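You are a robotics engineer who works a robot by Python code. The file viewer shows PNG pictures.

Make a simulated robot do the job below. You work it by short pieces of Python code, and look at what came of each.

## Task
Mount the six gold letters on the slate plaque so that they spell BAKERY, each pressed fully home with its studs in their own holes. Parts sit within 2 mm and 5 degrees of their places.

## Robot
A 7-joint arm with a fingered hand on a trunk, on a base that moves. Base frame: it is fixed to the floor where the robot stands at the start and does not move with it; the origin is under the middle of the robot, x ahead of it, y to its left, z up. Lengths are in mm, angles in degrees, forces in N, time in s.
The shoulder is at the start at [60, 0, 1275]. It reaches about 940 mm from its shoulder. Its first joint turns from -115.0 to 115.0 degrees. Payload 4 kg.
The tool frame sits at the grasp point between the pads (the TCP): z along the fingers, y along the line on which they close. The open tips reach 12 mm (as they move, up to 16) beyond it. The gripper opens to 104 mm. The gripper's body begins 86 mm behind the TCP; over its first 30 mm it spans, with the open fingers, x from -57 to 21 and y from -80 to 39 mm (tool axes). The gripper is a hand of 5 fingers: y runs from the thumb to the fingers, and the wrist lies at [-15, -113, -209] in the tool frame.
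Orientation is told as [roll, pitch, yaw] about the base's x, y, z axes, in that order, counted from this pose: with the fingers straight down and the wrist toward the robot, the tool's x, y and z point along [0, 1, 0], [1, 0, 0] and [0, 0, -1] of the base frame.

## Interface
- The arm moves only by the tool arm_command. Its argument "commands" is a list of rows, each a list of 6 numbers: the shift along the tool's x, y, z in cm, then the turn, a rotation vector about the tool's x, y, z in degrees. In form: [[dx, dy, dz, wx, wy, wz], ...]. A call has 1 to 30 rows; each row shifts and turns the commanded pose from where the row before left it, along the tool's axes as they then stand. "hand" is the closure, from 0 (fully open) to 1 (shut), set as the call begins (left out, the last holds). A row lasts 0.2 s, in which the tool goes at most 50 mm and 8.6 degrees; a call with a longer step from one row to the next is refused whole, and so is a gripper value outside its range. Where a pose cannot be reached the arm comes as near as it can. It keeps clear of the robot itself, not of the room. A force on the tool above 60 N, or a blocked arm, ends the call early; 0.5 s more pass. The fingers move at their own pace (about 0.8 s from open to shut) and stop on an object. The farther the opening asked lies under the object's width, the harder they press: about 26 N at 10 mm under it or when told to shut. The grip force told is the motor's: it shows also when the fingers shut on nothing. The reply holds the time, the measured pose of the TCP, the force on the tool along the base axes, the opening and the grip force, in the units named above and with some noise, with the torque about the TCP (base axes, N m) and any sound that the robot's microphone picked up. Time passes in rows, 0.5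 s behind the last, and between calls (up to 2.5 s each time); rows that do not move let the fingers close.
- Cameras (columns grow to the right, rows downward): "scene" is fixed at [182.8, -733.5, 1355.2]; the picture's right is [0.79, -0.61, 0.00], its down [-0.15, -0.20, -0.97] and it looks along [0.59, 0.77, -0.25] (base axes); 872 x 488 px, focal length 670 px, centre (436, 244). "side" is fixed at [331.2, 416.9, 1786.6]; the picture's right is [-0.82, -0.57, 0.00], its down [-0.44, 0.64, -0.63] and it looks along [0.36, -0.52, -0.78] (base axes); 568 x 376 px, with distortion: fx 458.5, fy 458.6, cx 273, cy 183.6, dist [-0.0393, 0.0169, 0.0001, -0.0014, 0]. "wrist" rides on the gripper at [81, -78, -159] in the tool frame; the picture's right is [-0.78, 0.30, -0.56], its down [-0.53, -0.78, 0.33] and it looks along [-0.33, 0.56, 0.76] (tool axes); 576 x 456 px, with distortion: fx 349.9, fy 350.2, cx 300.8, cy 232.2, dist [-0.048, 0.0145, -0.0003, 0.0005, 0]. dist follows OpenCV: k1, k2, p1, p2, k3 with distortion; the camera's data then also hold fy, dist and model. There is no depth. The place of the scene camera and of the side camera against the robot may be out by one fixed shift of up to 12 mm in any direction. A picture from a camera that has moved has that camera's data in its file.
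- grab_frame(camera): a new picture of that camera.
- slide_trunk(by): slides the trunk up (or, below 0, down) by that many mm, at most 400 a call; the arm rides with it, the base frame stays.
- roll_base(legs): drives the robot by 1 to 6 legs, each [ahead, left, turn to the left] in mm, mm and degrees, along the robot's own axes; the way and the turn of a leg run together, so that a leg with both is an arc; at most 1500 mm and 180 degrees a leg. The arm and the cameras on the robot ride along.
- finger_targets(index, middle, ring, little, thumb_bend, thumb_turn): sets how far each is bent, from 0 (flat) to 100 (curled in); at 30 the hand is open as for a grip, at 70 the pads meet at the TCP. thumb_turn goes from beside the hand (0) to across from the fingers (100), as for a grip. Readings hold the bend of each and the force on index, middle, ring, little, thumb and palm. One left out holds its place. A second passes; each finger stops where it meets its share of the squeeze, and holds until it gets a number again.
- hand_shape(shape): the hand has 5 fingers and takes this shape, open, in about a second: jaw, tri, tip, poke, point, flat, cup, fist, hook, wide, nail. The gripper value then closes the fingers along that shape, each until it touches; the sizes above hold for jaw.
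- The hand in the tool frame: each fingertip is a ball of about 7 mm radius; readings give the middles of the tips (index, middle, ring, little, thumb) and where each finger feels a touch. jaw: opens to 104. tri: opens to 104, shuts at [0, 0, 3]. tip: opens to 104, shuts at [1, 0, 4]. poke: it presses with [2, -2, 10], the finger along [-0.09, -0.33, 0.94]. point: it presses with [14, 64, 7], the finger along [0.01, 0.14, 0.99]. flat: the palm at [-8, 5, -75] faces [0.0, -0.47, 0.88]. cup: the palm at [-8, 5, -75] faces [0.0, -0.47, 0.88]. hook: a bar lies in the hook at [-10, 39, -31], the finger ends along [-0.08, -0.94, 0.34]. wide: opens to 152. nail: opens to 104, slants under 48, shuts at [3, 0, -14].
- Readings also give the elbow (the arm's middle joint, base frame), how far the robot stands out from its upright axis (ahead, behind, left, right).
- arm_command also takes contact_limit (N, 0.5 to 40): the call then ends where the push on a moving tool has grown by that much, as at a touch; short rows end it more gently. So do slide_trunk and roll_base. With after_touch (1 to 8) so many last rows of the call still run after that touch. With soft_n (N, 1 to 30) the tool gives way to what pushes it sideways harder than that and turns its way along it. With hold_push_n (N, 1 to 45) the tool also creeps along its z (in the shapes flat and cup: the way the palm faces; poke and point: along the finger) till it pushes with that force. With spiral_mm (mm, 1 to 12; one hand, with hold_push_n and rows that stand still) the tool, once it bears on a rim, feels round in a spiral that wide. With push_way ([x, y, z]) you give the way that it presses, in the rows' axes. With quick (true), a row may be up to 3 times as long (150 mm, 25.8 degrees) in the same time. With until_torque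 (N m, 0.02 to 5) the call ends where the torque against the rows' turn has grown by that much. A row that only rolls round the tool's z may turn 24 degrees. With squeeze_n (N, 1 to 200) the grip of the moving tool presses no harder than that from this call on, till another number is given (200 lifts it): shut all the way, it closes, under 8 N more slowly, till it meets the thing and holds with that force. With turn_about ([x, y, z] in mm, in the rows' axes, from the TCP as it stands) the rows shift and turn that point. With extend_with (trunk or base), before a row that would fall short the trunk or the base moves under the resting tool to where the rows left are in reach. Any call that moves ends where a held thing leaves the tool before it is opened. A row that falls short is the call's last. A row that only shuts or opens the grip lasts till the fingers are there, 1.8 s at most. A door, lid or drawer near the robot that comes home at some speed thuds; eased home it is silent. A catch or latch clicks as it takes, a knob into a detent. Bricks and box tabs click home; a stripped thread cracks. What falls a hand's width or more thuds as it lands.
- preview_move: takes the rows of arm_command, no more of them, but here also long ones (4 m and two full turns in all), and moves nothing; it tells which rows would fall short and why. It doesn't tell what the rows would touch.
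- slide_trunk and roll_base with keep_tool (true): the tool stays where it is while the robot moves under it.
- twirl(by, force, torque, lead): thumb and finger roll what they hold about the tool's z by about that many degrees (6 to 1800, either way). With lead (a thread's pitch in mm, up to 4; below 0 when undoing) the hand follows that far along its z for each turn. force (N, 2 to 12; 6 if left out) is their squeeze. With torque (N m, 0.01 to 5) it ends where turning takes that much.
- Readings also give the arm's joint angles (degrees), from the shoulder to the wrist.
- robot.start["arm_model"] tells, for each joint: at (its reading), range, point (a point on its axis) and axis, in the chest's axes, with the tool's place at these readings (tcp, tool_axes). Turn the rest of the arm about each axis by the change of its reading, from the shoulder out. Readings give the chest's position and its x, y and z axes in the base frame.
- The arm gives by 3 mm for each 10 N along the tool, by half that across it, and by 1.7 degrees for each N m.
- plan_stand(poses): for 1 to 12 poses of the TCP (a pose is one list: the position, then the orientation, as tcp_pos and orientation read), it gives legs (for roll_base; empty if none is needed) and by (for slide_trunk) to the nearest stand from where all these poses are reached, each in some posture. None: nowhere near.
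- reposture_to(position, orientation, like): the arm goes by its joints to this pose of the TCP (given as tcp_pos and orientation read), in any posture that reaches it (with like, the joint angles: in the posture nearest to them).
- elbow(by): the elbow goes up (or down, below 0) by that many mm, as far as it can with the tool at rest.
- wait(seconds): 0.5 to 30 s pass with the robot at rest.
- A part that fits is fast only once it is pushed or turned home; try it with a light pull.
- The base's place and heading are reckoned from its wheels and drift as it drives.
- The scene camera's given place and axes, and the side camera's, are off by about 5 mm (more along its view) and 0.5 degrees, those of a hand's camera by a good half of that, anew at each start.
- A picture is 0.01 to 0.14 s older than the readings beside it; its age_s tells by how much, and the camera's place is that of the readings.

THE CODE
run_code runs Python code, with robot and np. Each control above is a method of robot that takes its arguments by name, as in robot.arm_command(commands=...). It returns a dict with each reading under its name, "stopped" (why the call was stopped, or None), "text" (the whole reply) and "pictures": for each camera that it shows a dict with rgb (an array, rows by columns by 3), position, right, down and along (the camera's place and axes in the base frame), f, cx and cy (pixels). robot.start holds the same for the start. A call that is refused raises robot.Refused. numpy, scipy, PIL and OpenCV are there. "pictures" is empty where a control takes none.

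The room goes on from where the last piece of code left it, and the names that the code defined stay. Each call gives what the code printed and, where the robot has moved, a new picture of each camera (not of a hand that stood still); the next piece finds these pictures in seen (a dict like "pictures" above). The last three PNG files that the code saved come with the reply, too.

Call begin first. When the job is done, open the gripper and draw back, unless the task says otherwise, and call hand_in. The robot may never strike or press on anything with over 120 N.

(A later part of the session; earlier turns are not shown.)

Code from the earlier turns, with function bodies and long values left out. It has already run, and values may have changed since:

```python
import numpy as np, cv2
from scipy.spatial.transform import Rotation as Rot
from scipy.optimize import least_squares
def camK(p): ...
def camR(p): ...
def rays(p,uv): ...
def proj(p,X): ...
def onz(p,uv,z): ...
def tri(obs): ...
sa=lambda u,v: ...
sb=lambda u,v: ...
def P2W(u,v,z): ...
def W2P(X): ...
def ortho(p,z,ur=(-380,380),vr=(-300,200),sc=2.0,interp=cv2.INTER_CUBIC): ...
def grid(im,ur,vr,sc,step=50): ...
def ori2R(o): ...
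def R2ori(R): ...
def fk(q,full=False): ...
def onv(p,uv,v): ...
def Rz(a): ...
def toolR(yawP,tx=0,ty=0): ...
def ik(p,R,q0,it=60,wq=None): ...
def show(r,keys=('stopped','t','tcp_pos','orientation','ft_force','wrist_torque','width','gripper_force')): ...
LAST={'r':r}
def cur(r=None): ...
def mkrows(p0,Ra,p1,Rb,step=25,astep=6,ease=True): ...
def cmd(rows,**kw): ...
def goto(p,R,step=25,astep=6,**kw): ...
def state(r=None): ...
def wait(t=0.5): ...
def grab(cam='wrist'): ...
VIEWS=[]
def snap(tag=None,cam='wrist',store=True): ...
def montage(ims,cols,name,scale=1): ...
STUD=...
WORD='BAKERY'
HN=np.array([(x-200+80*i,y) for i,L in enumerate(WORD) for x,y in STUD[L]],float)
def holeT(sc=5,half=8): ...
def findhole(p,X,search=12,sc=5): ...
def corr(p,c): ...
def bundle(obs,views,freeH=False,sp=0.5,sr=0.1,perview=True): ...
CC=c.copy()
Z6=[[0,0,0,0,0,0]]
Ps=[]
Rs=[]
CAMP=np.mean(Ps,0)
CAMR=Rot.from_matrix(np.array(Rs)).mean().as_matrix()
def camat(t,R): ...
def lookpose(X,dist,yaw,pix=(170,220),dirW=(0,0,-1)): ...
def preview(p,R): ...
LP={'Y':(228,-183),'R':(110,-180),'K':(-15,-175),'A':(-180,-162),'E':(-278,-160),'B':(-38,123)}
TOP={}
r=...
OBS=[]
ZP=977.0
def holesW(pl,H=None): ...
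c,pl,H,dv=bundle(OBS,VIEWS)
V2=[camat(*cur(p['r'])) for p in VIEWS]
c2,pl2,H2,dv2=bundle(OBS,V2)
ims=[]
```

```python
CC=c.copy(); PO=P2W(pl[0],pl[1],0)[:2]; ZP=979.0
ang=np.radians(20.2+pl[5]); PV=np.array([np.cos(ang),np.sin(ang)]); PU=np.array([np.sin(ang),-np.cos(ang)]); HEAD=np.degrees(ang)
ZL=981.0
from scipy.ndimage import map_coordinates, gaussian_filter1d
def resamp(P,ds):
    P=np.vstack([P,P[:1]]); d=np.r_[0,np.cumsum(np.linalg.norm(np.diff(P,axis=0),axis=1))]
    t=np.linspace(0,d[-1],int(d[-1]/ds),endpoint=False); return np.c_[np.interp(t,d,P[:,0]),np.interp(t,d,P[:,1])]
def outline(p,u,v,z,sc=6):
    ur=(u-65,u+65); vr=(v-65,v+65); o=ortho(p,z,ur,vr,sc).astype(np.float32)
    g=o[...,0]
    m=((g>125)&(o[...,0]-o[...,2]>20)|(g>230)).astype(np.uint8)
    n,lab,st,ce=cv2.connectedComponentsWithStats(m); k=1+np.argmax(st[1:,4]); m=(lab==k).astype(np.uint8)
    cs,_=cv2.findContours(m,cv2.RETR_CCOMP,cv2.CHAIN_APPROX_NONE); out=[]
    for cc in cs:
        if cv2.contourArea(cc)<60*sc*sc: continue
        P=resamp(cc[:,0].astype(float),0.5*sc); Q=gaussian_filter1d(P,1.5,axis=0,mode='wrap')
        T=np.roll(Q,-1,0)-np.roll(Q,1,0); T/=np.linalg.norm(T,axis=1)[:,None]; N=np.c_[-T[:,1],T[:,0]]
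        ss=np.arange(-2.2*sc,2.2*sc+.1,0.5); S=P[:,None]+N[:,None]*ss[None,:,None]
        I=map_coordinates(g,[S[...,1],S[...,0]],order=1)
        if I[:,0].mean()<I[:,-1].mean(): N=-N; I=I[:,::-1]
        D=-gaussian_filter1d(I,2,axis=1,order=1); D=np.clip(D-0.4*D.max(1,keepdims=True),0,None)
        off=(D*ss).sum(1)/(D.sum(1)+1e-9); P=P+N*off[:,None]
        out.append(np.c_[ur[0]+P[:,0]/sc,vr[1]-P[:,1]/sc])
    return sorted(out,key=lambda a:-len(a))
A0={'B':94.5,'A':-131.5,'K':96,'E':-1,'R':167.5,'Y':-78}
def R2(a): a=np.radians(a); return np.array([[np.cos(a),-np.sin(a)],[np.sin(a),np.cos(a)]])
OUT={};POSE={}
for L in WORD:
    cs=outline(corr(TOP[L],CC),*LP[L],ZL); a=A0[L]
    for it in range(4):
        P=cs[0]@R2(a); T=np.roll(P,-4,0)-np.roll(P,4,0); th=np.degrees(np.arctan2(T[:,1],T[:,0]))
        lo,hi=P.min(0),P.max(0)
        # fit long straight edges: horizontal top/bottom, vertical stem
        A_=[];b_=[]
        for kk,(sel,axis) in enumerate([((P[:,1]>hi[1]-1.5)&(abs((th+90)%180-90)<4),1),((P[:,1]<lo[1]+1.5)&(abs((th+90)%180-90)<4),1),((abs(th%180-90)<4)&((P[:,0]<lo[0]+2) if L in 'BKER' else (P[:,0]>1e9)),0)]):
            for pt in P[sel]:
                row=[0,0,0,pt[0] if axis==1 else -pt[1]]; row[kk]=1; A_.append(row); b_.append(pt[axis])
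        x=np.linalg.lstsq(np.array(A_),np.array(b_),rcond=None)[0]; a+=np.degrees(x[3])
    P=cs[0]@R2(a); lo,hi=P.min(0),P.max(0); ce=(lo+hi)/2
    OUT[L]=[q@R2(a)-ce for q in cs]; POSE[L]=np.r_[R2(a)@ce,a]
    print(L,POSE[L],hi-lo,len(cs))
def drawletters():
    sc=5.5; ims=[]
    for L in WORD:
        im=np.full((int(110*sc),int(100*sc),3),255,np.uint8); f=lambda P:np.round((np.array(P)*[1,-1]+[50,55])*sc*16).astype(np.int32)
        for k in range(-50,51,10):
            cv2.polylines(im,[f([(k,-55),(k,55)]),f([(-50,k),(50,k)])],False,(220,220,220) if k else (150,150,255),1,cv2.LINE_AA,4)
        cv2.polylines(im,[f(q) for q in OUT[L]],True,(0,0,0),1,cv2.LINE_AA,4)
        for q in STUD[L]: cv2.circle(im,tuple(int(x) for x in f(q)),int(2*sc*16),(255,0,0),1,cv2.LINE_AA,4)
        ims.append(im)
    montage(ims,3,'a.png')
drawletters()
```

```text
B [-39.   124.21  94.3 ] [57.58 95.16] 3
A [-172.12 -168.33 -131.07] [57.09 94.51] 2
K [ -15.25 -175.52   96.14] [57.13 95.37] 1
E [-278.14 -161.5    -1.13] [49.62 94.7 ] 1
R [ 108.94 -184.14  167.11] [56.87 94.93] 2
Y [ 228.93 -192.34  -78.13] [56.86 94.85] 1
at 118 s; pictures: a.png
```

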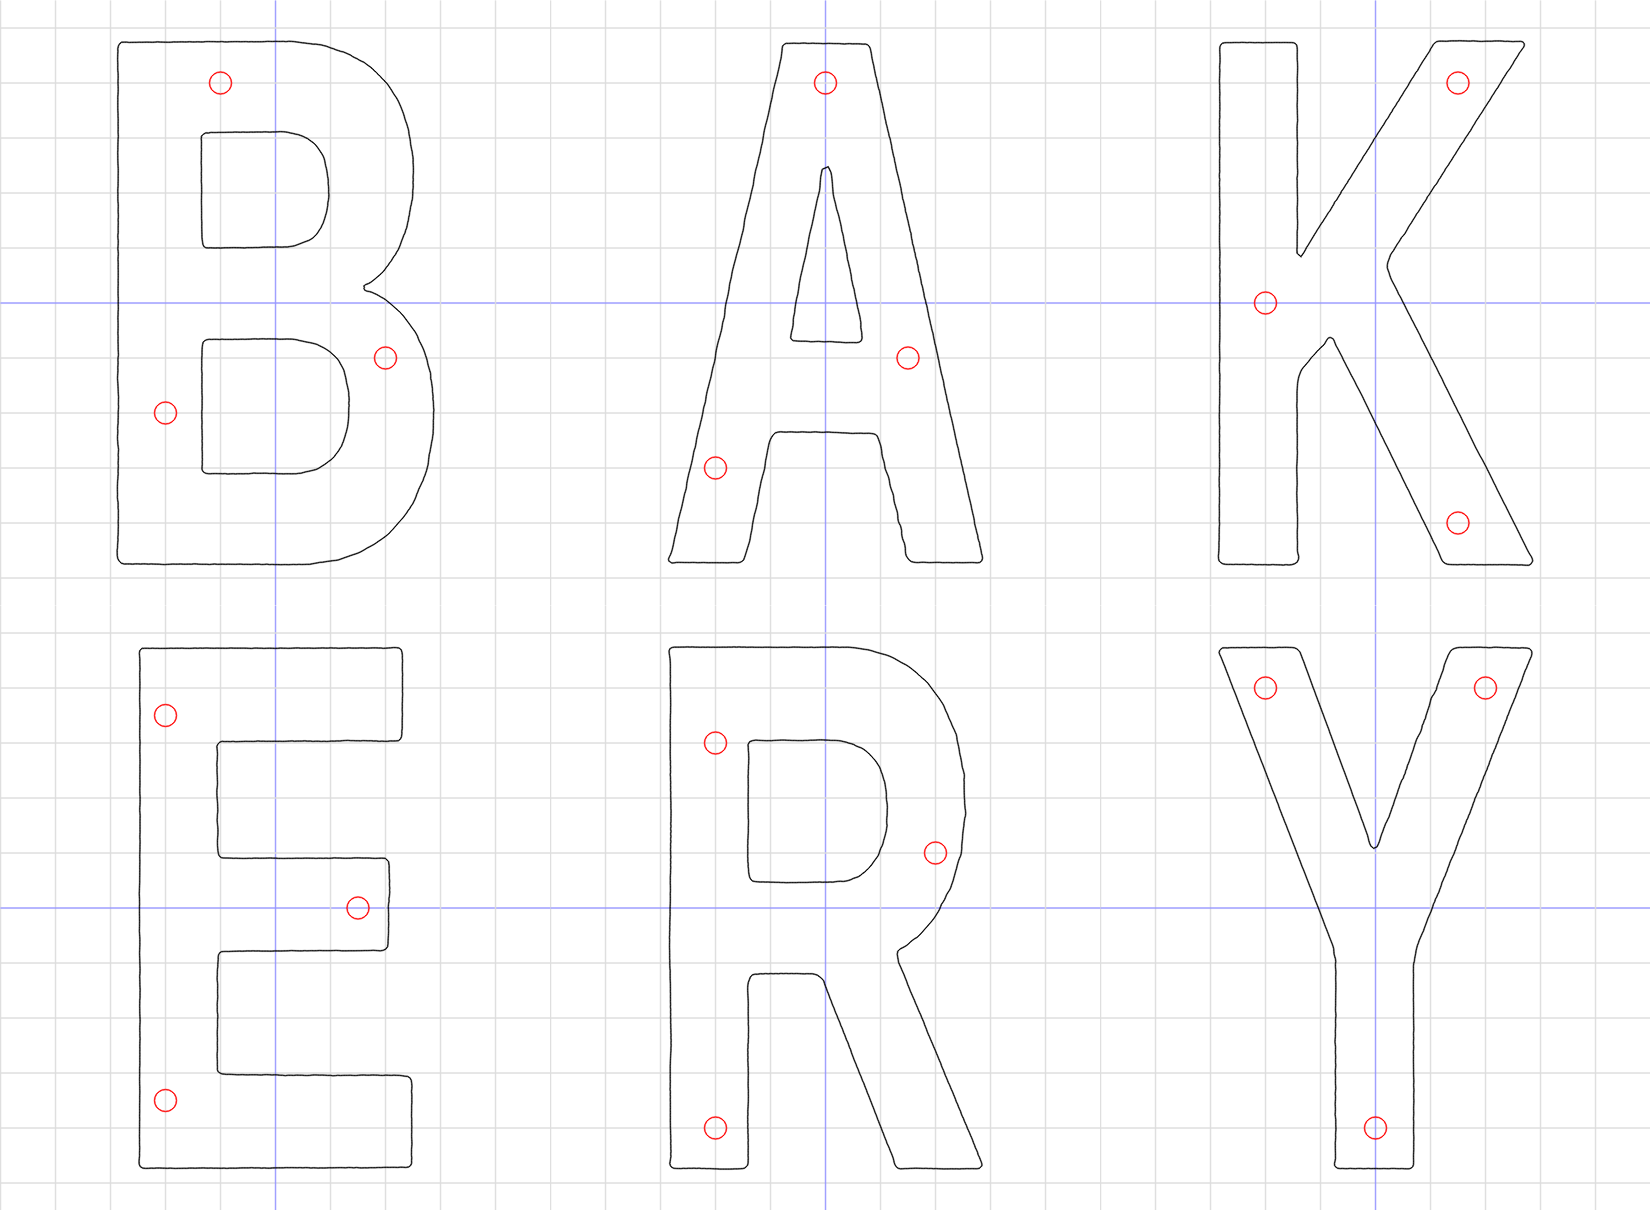

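```python
goto(P2W(0,-60,1100),toolR(0))
def lowpose(Xt,yaw,tilt=42,zt=1030,ahead=25):
    az=np.array([81,-78,0.])/np.hypot(81,78)
    axis=np.cross([0,0,-1.],az)
    R=toolR(yaw)@Rot.from_rotvec(axis*tilt,degrees=True).as_matrix()
    d=-(toolR(yaw)@az)
    t=np.array([Xt[0],Xt[1],zt])-d*ahead
    return t,R
for L,yw in [('Y',-44),('R',-44),('K',-44),('Y',0),('R',0),('K',0),('A',0),('E',0),('A',46),('E',46),('K',90),('A',90),('E',90)]:
    t,R=lowpose(P2W(*POSE[L][:2],0),yw); q=camat(t,R); w=t+R@[-15,-113,-209]
    print(L,yw,'cam',W2P(q['position']),q['position'][2].round(),'wrist',W2P(w),w[2].round(),proj(q,P2W(*POSE[L][:2],965)),preview(t,R).split('\n')[0])
```

```text
Y -44 cam [  13.82 -192.65] 1072.0 wrist [  13.74 -283.84] 1140.0 [[212.72 324.98]] every row is in reach
R -44 cam [-106.17 -184.45] 1072.0 wrist [-106.26 -275.63] 1140.0 [[212.72 324.98]] every row is in reach
K -44 cam [-230.36 -175.83] 1072.0 wrist [-230.44 -267.02] 1140.0 [[212.72 324.98]] every row is in reach
Y 0 cam [  74.41 -341.99] 1072.0 wrist [ 137.69 -407.65] 1140.0 [[212.72 324.98]] every row is in reach
R 0 cam [ -45.58 -333.79] 1072.0 wrist [  17.7  -399.44] 1140.0 [[212.72 324.98]] every row is in reach
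K 0 cam [-169.77 -325.18] 1072.0 wrist [-106.49 -390.83] 1140.0 [[212.72 324.98]] every row is in reach
A 0 cam [-326.64 -317.98] 1072.0 wrist [-263.36 -383.63] 1140.0 [[212.72 324.98]] every row is in reach
E 0 cam [-432.66 -311.15] 1072.0 wrist [-369.38 -376.8 ] 1140.0 [[212.72 324.98]] every row is in reach
A 46 cam [-171.81 -383.44] 1072.0 wrist [ -80.62 -383.53] 1140.0 [[212.72 324.98]] every row is in reach
E 46 cam [-277.83 -376.61] 1072.0 wrist [-186.64 -376.69] 1140.0 [[212.72 324.98]] every row is in reach
K 90 cam [ 134.4  -330.05] 1072.0 wrist [ 200.06 -266.77] 1140.0 [[212.72 324.98]] every row is in reach
A 90 cam [ -22.47 -322.85] 1072.0 wrist [  43.19 -259.57] 1140.0 [[212.72 324.98]] every row is in reach
E 90 cam [-128.49 -316.02] 1072.0 wrist [ -62.83 -252.74] 1140.0 [[212.72 324.98]] every row is in reach
at 121 s; pictures: scene, wrist, side
```

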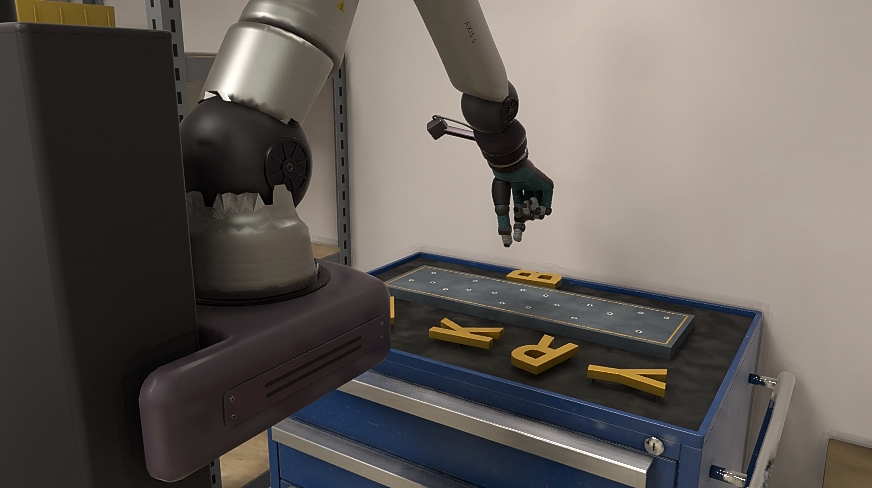

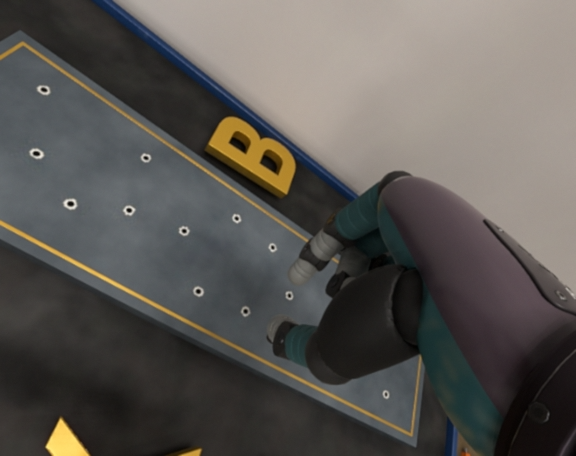

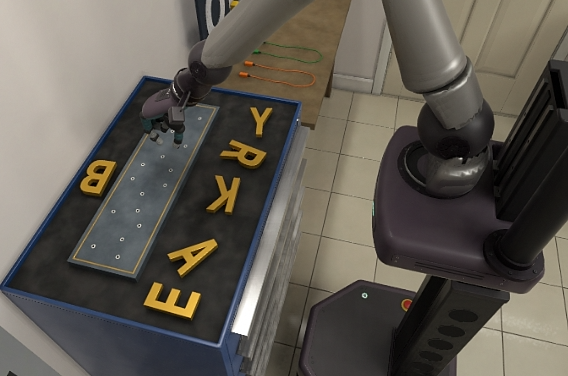

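```python
LOW={}
first=True
for L,yw in [('Y',-30),('R',-35),('K',-35)]:
    t,R=lowpose(P2W(*POSE[L][:2],0),yw)
    if first: goto(t+[0,0,70],R); first=False
    goto(t,R); wait(); LOW[L,yw]=snap('low%s%d'%(L,yw)); state()
def L2W(L,pts,z,pose=None):
    pose=POSE[L] if pose is None else pose
    P=np.array(pts,float).reshape(-1,2)@R2(pose[2]).T+pose[:2]
    return np.array([P2W(a,b,z) for a,b in P])
def crop(p,c,half=(110,80),sc=4,gamma=0.6):
    x0=int(c[0]-half[0]); y0=int(c[1]-half[1])
    M=np.array([[1/sc,0,x0],[0,1/sc,y0]],float)
    im=cv2.warpAffine(p['rgb'],M,(2*half[0]*sc,2*half[1]*sc),flags=cv2.INTER_CUBIC|cv2.WARP_INVERSE_MAP)
    im=(255*(im/255.)**gamma).astype(np.uint8)
    return im,(lambda uv:np.round((np.array(uv)-[x0,y0])*sc*16).astype(np.int32))
def lowshow(L,p,zl=None):
    zl=zl or ZL
    q=corr(p,CC); im,f=crop(q,proj(q,P2W(*POSE[L][:2],zl-10))[0]); 
    cv2.polylines(im,[f(proj(q,L2W(L,o,zl))) for o in OUT[L]],True,(0,255,255),1,cv2.LINE_AA,4)
    for st in STUD[L]:
        a=f(proj(q,L2W(L,st,zl-22)))[0]; cv2.circle(im,tuple(int(x) for x in a),2*16,(255,0,0),-1,cv2.LINE_AA,4)
    return im
montage([lowshow(k[0],p) for k,p in LOW.items()],2,'a.png')
```

```text
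t 125.4 uvz [ 206.37 -199.65 1031.1 ] ori [-33.1, -27.7, -1.2] F [0.9, 0.0, 0.7] T [0.0, 0.0, 0.04] w 22.1 gf 0.0 q [-20.0, 58.5, -28.9, 131.2, 41.2, -58.0, -7.3]
t 127.7 uvz [  84.68 -185.97 1029.1 ] ori [-32.9, -27.6, -6.5] F [-0.1, 0.3, -0.3] T [0.03, -0.02, 0.0] w 22.1 gf 0.1 q [-36.5, 54.8, -19.4, 124.9, 78.4, -55.7, -29.0]
t 130.5 uvz [ -41.  -180.2 1029.2] ori [-32.9, -27.6, -6.5] F [0.7, 0.9, 0.0] T [0.03, 0.03, 0.02] w 22.1 gf 0.1 q [-44.9, 54.1, -9.2, 113.9, 99.3, -65.5, -44.4]
at 131 s; pictures: scene, wrist, side, a.png
```

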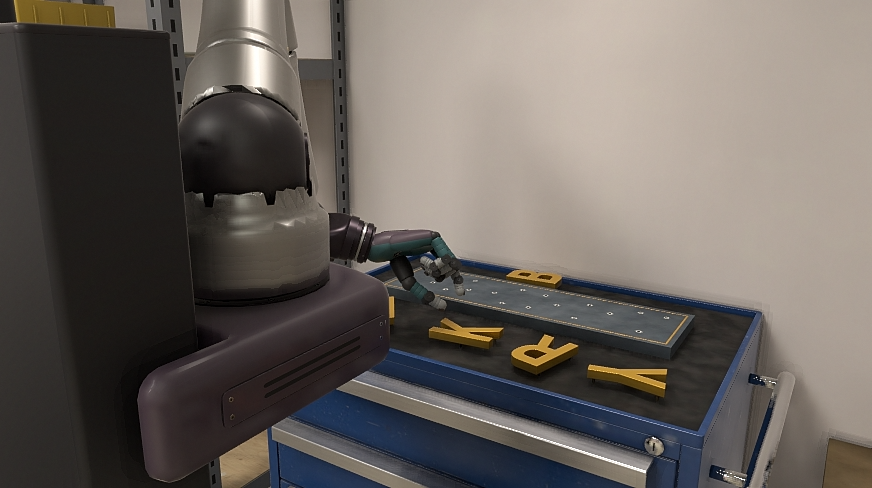

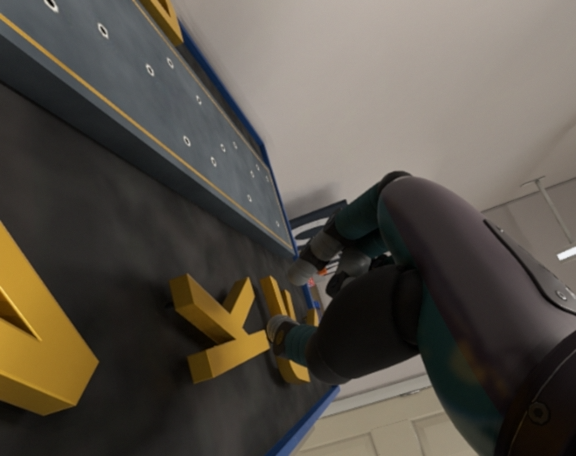

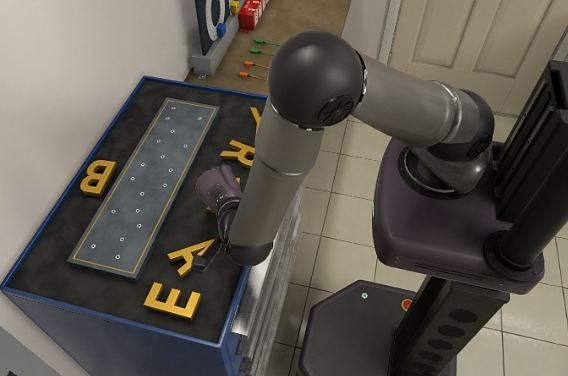

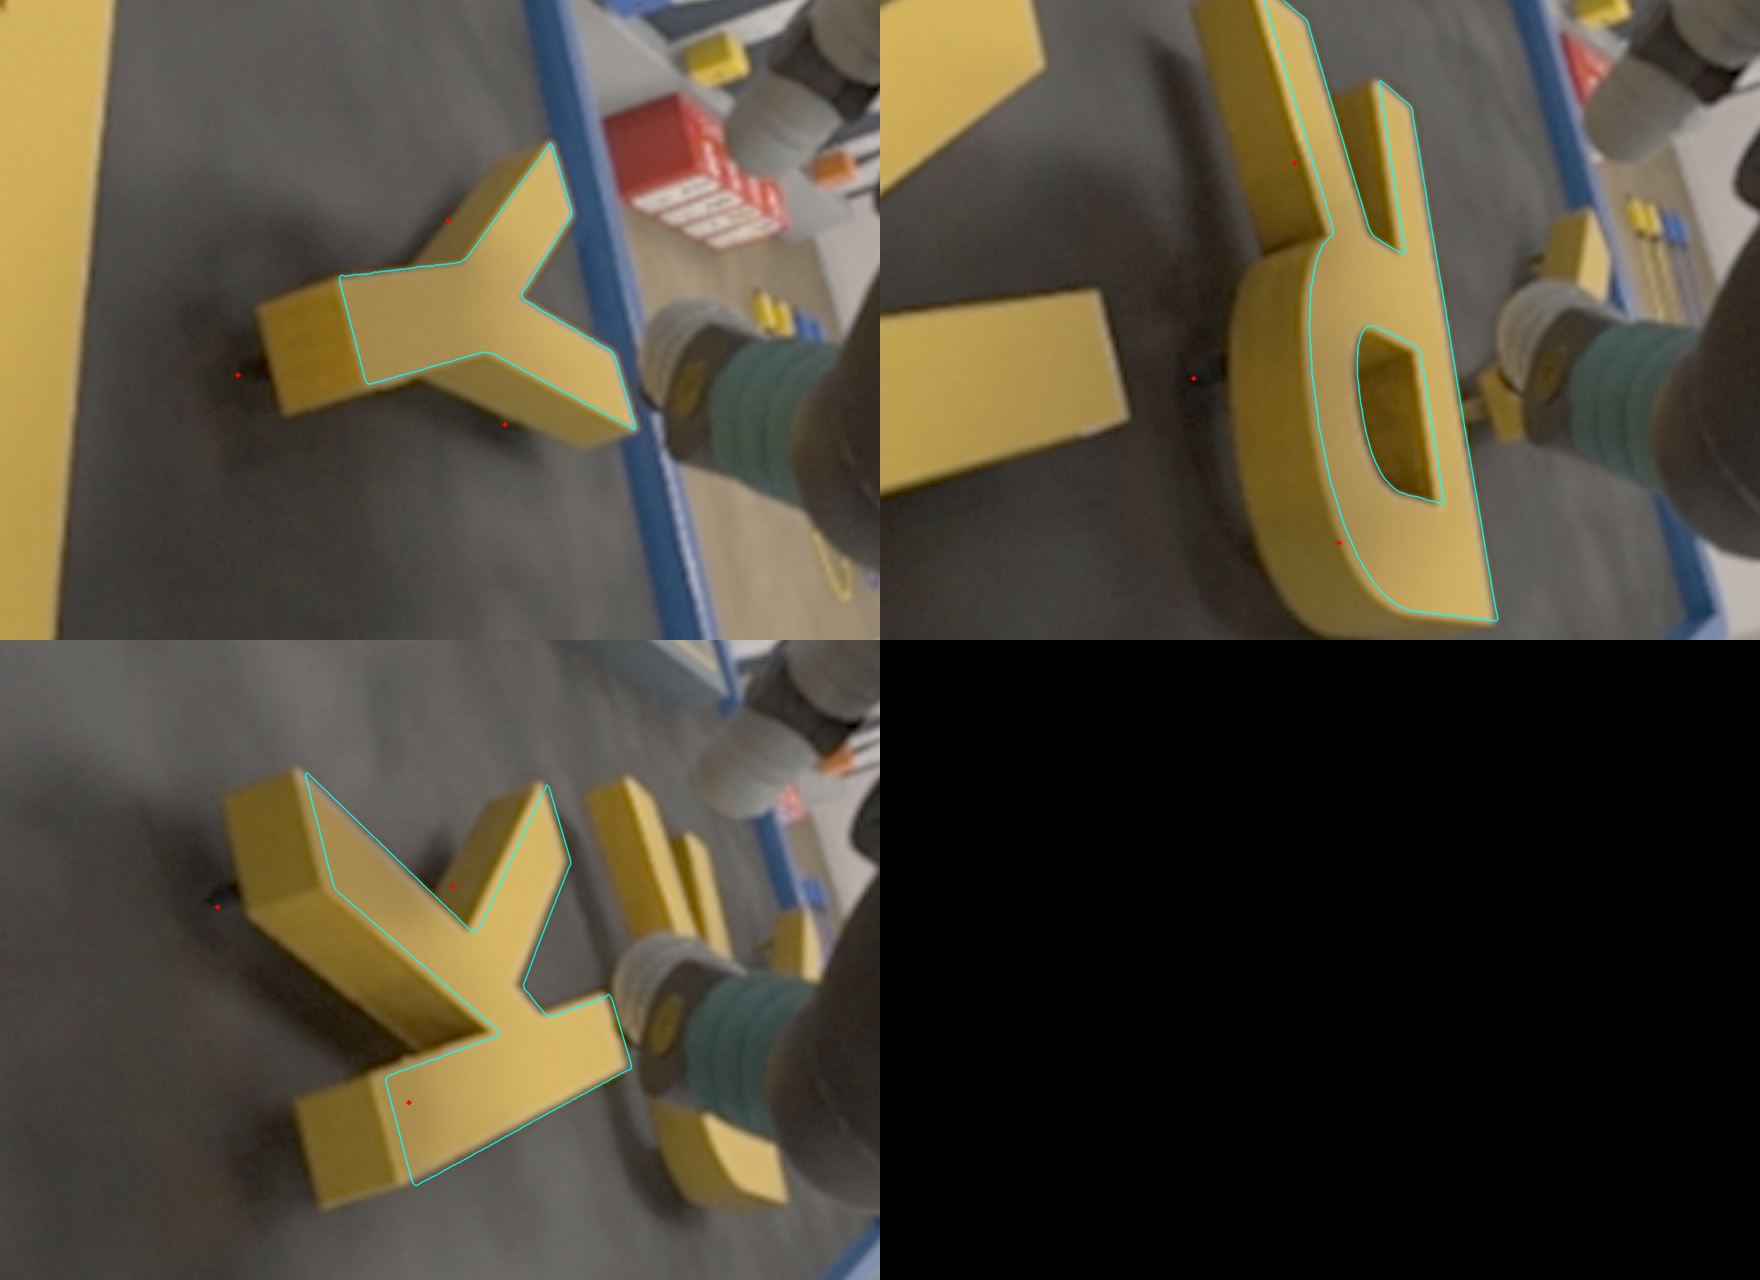

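```python
t,R=cur(); goto(t+[0,0,80],R); goto(P2W(0,-150,1110),toolR(0)); state()
from scipy.spatial import cKDTree
TH=12.0; SL=10.0
MOD={}
def buildmodel(L,scale=1.0):
    Ps=[];Ns=[]
    sc=8; M=np.zeros((120*sc,80*sc),np.uint8); f=lambda P:np.round((P*scale+[40,60])*sc*16).astype(np.int32)
    cv2.fillPoly(M,[f(q) for q in OUT[L]],1,cv2.LINE_8,4)
    sd=(cv2.distanceTransform(1-M,cv2.DIST_L2,5)-cv2.distanceTransform(M,cv2.DIST_L2,5))/sc
    for q in OUT[L]:
        P=resamp(q*scale,1.0); Q=gaussian_filter1d(P,1.0,axis=0,mode='wrap')
        T=np.roll(Q,-1,0)-np.roll(Q,1,0); T/=np.linalg.norm(T,axis=1)[:,None]; N=np.c_[-T[:,1],T[:,0]]
        if np.mean(map_coordinates(sd,[(P[:,1]+N[:,1]+60)*sc,(P[:,0]+N[:,0]+40)*sc],order=1))<0: N=-N
        ok=(np.roll(T,2,0)*np.roll(T,-2,0)).sum(1)>0.85
        Ps.append(P[ok]); Ns.append(N[ok])
    MOD[L]=dict(P=np.vstack(Ps),N=np.vstack(Ns),sd=sd,sc=sc)
def sdf(L,P):
    m=MOD[L]; return map_coordinates(m['sd'],[(P[...,1]+60)*m['sc'],(P[...,0]+40)*m['sc']],order=1,cval=30)
for L in WORD: buildmodel(L)
def PR(): return np.array([[PU[0],PV[0],0],[PU[1],PV[1],0],[0,0,1.]])
def poseT(u,v,z,a,rx=0,ry=0):   # letter frame: origin mid of top face
    T=np.eye(4); T[:3,:3]=PR()@Rot.from_rotvec([rx,ry,0],degrees=True).as_matrix()@Rz(a); T[:3,3]=P2W(u,v,z); return T
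def Tpose(T):
    R=PR().T@T[:3,:3]; n=R[:,2]; rx=np.degrees(-np.arctan2(n[1],n[2])); ry=np.degrees(np.arctan2(n[0],n[2]))
    Rr=Rot.from_rotvec([rx,ry,0],degrees=True).as_matrix().T@R
    return np.r_[W2P(T[:3,3]),T[2,3],np.degrees(np.arctan2(Rr[1,0],Rr[0,0])),rx,ry]
def app(T,P): return np.array(P,float)@T[:3,:3].T+T[:3,3]
def dT(x):
    T=np.eye(4); T[:3,:3]=Rot.from_rotvec(x[3:6],degrees=True).as_matrix(); T[:3,3]=x[:3]; return T
def silpts(L,T,p,th=None):
    th=th or TH; m=MOD[L]; C=app(np.linalg.inv(T),p['position']); P,N=m['P'],m['N']
    d=C[:2]-P; dn=np.linalg.norm(d,axis=1); face=(d*N).sum(1)/dn
    bot=face>0; z=np.where(bot,-th,0.); X=np.c_[P,z]
    # ray slightly outside must miss the letter
    O=np.c_[P+N*1.5,z]; D=C-O; D/=D[:,2:3]; ok=np.ones(len(P),bool)
    for zz in np.linspace(-th,0,9):
        Q=O+D*(zz-O[:,2:3]); ok&=sdf(L,Q[:,:2])>0.8
    return X[ok],N[ok],bot[ok]
def edgemeas(L,T,p,rng,th=None,mask=None):
    X,N,bot=silpts(L,T,p,th); a=proj(p,app(T,X)); tg=proj(p,app(T,X+np.c_[-N[:,1],N[:,0],0*N[:,0]]*.5))-a; nn=proj(p,app(T,X+np.c_[N,0*N[:,0]]*.5))-a
    n=np.c_[-tg[:,1],tg[:,0]]; n/=np.linalg.norm(n,axis=1)[:,None]; n*=np.sign((n*nn).sum(1))[:,None]
    im=p['rgb'].astype(np.float32); G=im[...,0]-im[...,2]; H,W=G.shape
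    ss=np.arange(-rng-3,rng+3.01,0.25); S=a[:,None]+n[:,None]*ss[None,:,None]
    samp=lambda I:map_coordinates(I,[S[...,1],S[...,0]],order=1,mode='nearest')
    Rr,Gg,Bb=samp(im[...,0]),samp(im[...,1]),samp(im[...,2]); g=Rr-Bb
    chroma=g/(Rr+25)
    D=-gaussian_filter1d(chroma,3,axis=1,order=1)*4; D[:,:12]=0; D[:,-12:]=0
    k=(D*np.exp(-0.5*(ss/(1.5*rng))**2)).argmax(1); idx=np.arange(len(k))
    off=np.zeros(len(k)); ok=(a[:,0]>4)&(a[:,0]<W-5)&(a[:,1]>4)&(a[:,1]<H-5)&(D[idx,k]>0.05)
    for i in np.where(ok)[0]:
        k0=k[i]; lo=max(k0-13,0); hi=min(k0+9,len(ss)-1)
        gi=g[i,lo:lo+4].mean(); go=g[i,hi-2:hi+1].mean(); ri=Rr[i,lo:lo+4].mean()
        if gi-go<22 or gi/(ri+25)<0.25 or go>35: ok[i]=False; continue
        w=(g[i,lo:hi+1]-go)/(gi-go); j=np.where((w[:-1]>=.5)&(w[1:]<.5))[0]
        if len(j)==0: ok[i]=False; continue
        j=j[-1]; off[i]=ss[lo+j]+0.25*(w[j]-.5)/(w[j]-w[j+1])
    e=a+n*off[:,None]
    if mask is not None:
        ok&=~(map_coordinates(mask.astype(np.float32),[e[:,1],e[:,0]],order=0)>0)
    return X[ok],e[ok],n[ok],bot[ok]
def fitletter(L,T0,cams,prior=(5,5,5,5,5,5),rngs=(7,4,2.5,1.5,1.5),masks=None,extra=False,verbose=True):
    if isinstance(cams,dict): cams=[cams]
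    x=np.zeros(9); pr=np.array(list(prior)+[0.15,(2 if extra else 1e-3),(2 if extra else 1e-3)],float)
    for rng in rngs:
        T=T0@dT(x); M=[edgemeas(L,T,p,rng,TH+x[7],None if masks is None else masks[i]) for i,p in enumerate(cams)]
        def res(x):
            T=T0@dT(x); o=[]
            for p,(X,e,n,bot) in zip(cams,M):
                X=X.copy(); X[:,2]=np.where(bot,-TH-x[7],0); X[:,:2]*=1+x[8]/100
                o.append((((proj(p,app(T,X))-e)*n).sum(1)+x[6])/0.3)
            return np.concatenate(o)
        fs=max(rng/3/0.3*0.6,1.0)
        def res2(x):
            r=res(x); return np.r_[np.sign(r)*fs*np.sqrt(np.log1p((r/fs)**2)),x/pr]
        so=least_squares(res2,x); x=so.x
    r=res(x)*0.3; T=T0@dT(x); sg=np.sqrt(np.diag(np.linalg.pinv(so.jac.T@so.jac)))
    info=dict(n=len(r),inl=int((abs(r)<0.6).sum()),rms=float(np.sqrt(np.mean(r[abs(r)<0.6]**2))),x=x,sg=sg,M=M,r=r)
    if verbose: print(L,'pose',Tpose(T),'n',info['n'],info['inl'],'rms %.2f'%info['rms'],'bias/th/sc',x[6:],'sg',sg[:6])
    return T,info
def studs(L,T,z=None): return app(T,np.c_[np.array(STUD[L],float),np.full(3,-TH-SL if z is None else z)])
def fitshow(L,T,p,info=None,k=0,half=(110,100),sc=4,gamma=0.7,holes=False):
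    im,f=crop(p,proj(p,app(T,[0,0,-8]))[0],half,sc,gamma)
    cv2.polylines(im,[f(proj(p,app(T,np.c_[o,0*o[:,0]]))) for o in OUT[L]],True,(0,255,255),1,cv2.LINE_AA,4)
    if info:
        r=np.split(info['r'],np.cumsum([len(m[0]) for m in info['M']]))[k]
        for e,rr in zip(info['M'][k][1],r): cv2.circle(im,tuple(int(x) for x in f(e)),24,(0,255,0) if abs(rr)<.6 else (255,0,255),-1,cv2.LINE_AA,4)
    for a in proj(p,studs(L,T)): cv2.circle(im,tuple(int(x) for x in f(a)),32,(255,0,0),-1,cv2.LINE_AA,4)
    return im
ims=[]
for (L,yw),p in LOW.items():
    q=corr(p,CC); T0=poseT(*POSE[L][:2],ZL,POSE[L][2])
    T,info=fitletter(L,T0,q,extra=True); ims.append(fitshow(L,T,q,info,gamma=0.4))
    T,info=fitletter(L,T0,[q,corr(TOP[L],CC)],prior=(5,5,5,.05,.05,5),extra=True)
montage(ims,2,'a.png')
```

```text
t 135.7 uvz [  -1.54 -149.25 1109.3 ] ori [0.1, 0.0, 20.1] F [-0.7, -0.9, -1.1] T [0.03, -0.04, -0.03] w 22.1 gf 0.0 q [10.7, 20.5, 9.3, 124.4, 35.8, -2.0, -39.3]
Y pose [ 229.9  -192.25  979.95  -78.21    0.12   -0.67] n 262 262 rms 0.16 bias/th/sc [ 0.61 -0.78 -0.4 ] sg [0.16 3.19 1.37 0.11 0.17 0.04]
Y pose [ 228.73 -192.55  980.89  -78.03    0.03   -0.07] n 511 501 rms 0.24 bias/th/sc [ 0.41 -0.46  0.55] sg [0.01 0.03 0.06 0.04 0.05 0.03]
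R pose [ 108.1  -184.15  980.83  166.89   -0.02   -0.33] n 255 255 rms 0.15 bias/th/sc [-0.16  0.23  0.23] sg [2.92 1.16 1.32 0.06 0.09 0.13]
R pose [ 108.95 -183.93  980.    166.85   -0.04   -0.07] n 576 523 rms 0.19 bias/th/sc [ 0.51 -0.66  0.62] sg [0.02 0.02 0.04 0.03 0.04 0.04]
K pose [ -14.55 -175.08  979.14   96.05    0.29   -0.26] n 310 309 rms 0.16 bias/th/sc [ 0.46 -0.46 -0.49] sg [0.18 3.18 1.34 0.05 0.11 0.04]
K pose [ -15.42 -174.88  979.47   95.77   -0.06   -0.2 ] n 527 424 rms 0.26 bias/th/sc [ 0.36 -0.42  0.82] sg [0.02 0.04 0.05 0.03 0.05 0.03]
at 136 s; pictures: scene, wrist, side, a.png
```

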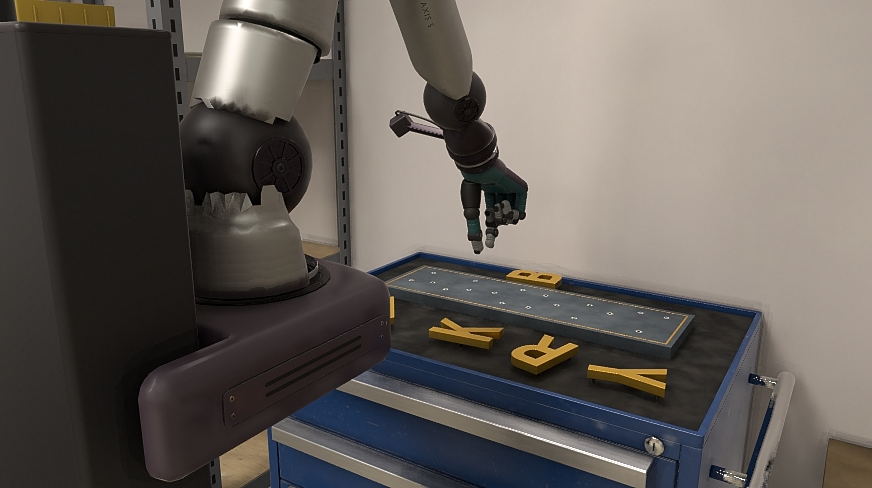

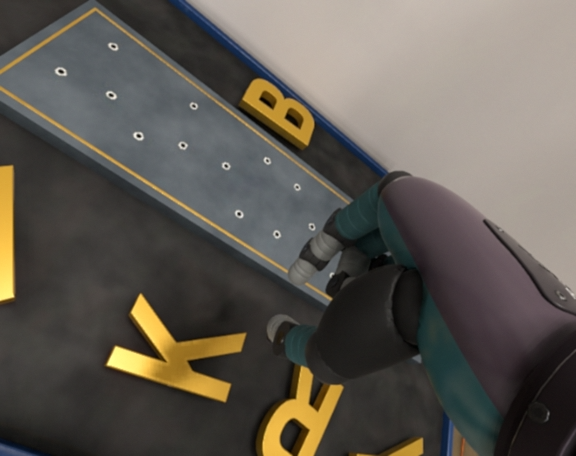

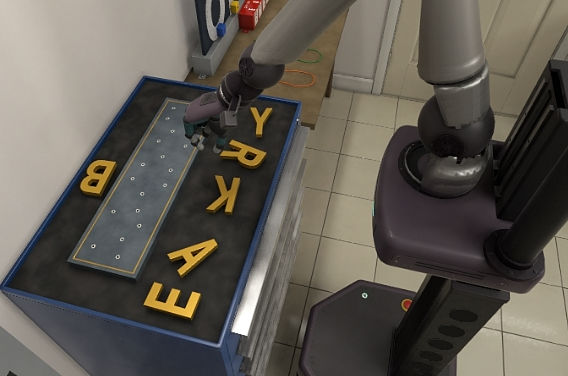

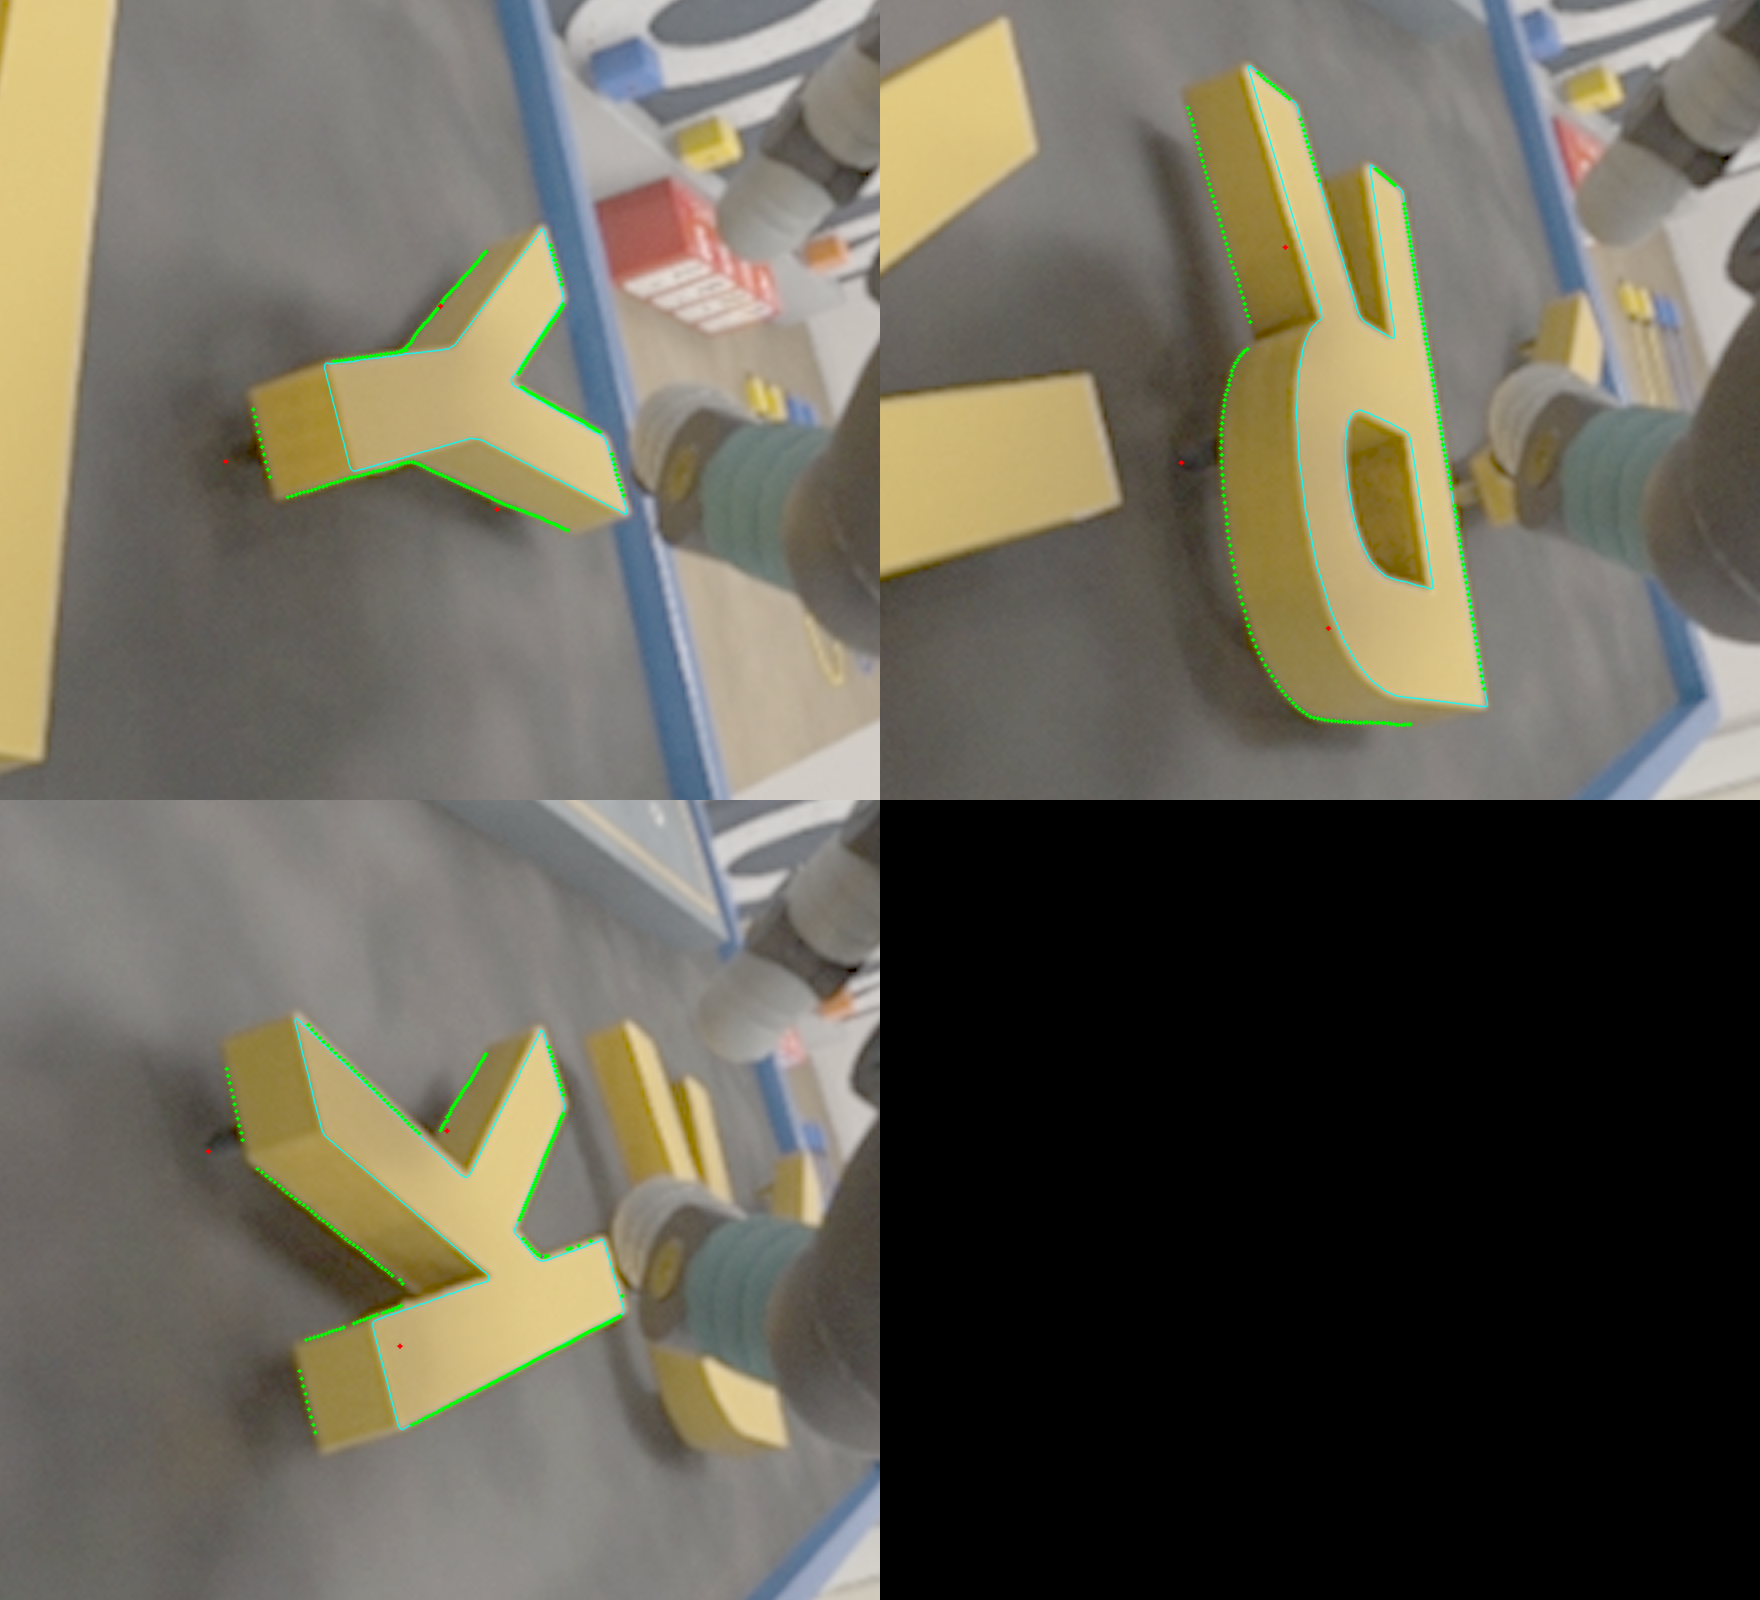

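```python
r=robot.hand_shape(shape='tri'); LAST['r']=r
cmd(Z6*2,hand=0.7)
MID=[]
for (u,v,z,yw) in [(30,-130,1070,-10),(-140,-120,1070,0),(-230,-130,1070,0),(-230,-100,1070,70),(-130,-110,1070,80),(40,-120,1070,80),(160,-130,1070,80),(250,-130,1070,50),(260,-130,1070,0),(150,-130,1070,-10)]:
    goto(P2W(u,v,z),toolR(yw)); wait(); MID.append(snap('mid')); 
state()
montage([p['rgb'] for p in MID],4,'a.png',0.8)
def fitcam0(p,prior=(1,1,1,.15,.15,.15)):
    q=corr(p,CC); js=[];uv=[]
    for j,h in enumerate(HN):
        f=findhole(q,P2W(h[0],h[1],ZP),4)
        if f is not None and f[1]>0.88: js.append(j); uv.append(f[0])
    HW=np.array([P2W(*HN[j],ZP) for j in js]); uv=np.array(uv)
    so=least_squares(lambda x:np.r_[((proj(corr(q,x),HW)-uv)/0.07).ravel(),x/np.array(prior)],np.zeros(6))
    return corr(q,so.x),so.x,len(js)
for i in (1,2,4,5,6):
    q,x,n=fitcam0(VIEWS[i]); o=ortho(q,ZP,(-270,270),(-90,90),5).astype(float); G=o[...,0]-o[...,2]
    out=[]
    for nm,prof,co in [('top',G[100:150,:],90-np.arange(100,150)/5),('bot',G[750:800,:],90-np.arange(750,800)/5),('L',G[:,90:140].T,-270+np.arange(90,140)/5),('R',G[:,2560:2610].T,-270+np.arange(2560,2610)/5)]:
        w=np.clip(prof-20,0,None); ok=w.max(0)>50
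        if ok.sum()>100: out.append((nm,round(float(np.median((w[:,ok]*co[:,None]).sum(0)/w[:,ok].sum(0))),2)))
    print(i,x,n,out)
```

```text
t 166.5 uvz [ 151.01 -128.7  1071.  ] ori [-0.2, 0.3, 9.7] F [0.4, -0.3, 0.4] T [0.02, 0.02, -0.02] w 31.2 gf 0.0 q [50.6, 36.2, 34.0, 115.6, 69.7, -9.2, -90.4]
1 [ 0.48 -1.62 -1.13  0.01  0.09 -0.09] 7 [('top', 65.65), ('bot', -65.82), ('R', 245.7)]
2 [ 0.27 -0.04  0.54 -0.1  -0.01 -0.06] 10 [('top', 65.68), ('bot', -65.83), ('R', 245.85)]
4 [ 0.76 -0.71  0.05 -0.02  0.06 -0.1 ] 10 [('top', 65.75), ('bot', -65.8), ('L', -245.69)]
5 [ 0.21  0.53  0.27  0.01 -0.04  0.02] 7 [('top', 65.68), ('bot', -65.71), ('L', -245.75)]
6 [-0.83 -0.21 -0.66 -0.11 -0.02 -0.01] 12 [('top', 65.64), ('bot', -65.77), ('L', -245.71)]
at 166 s; pictures: scene, wrist, side, a.png
```

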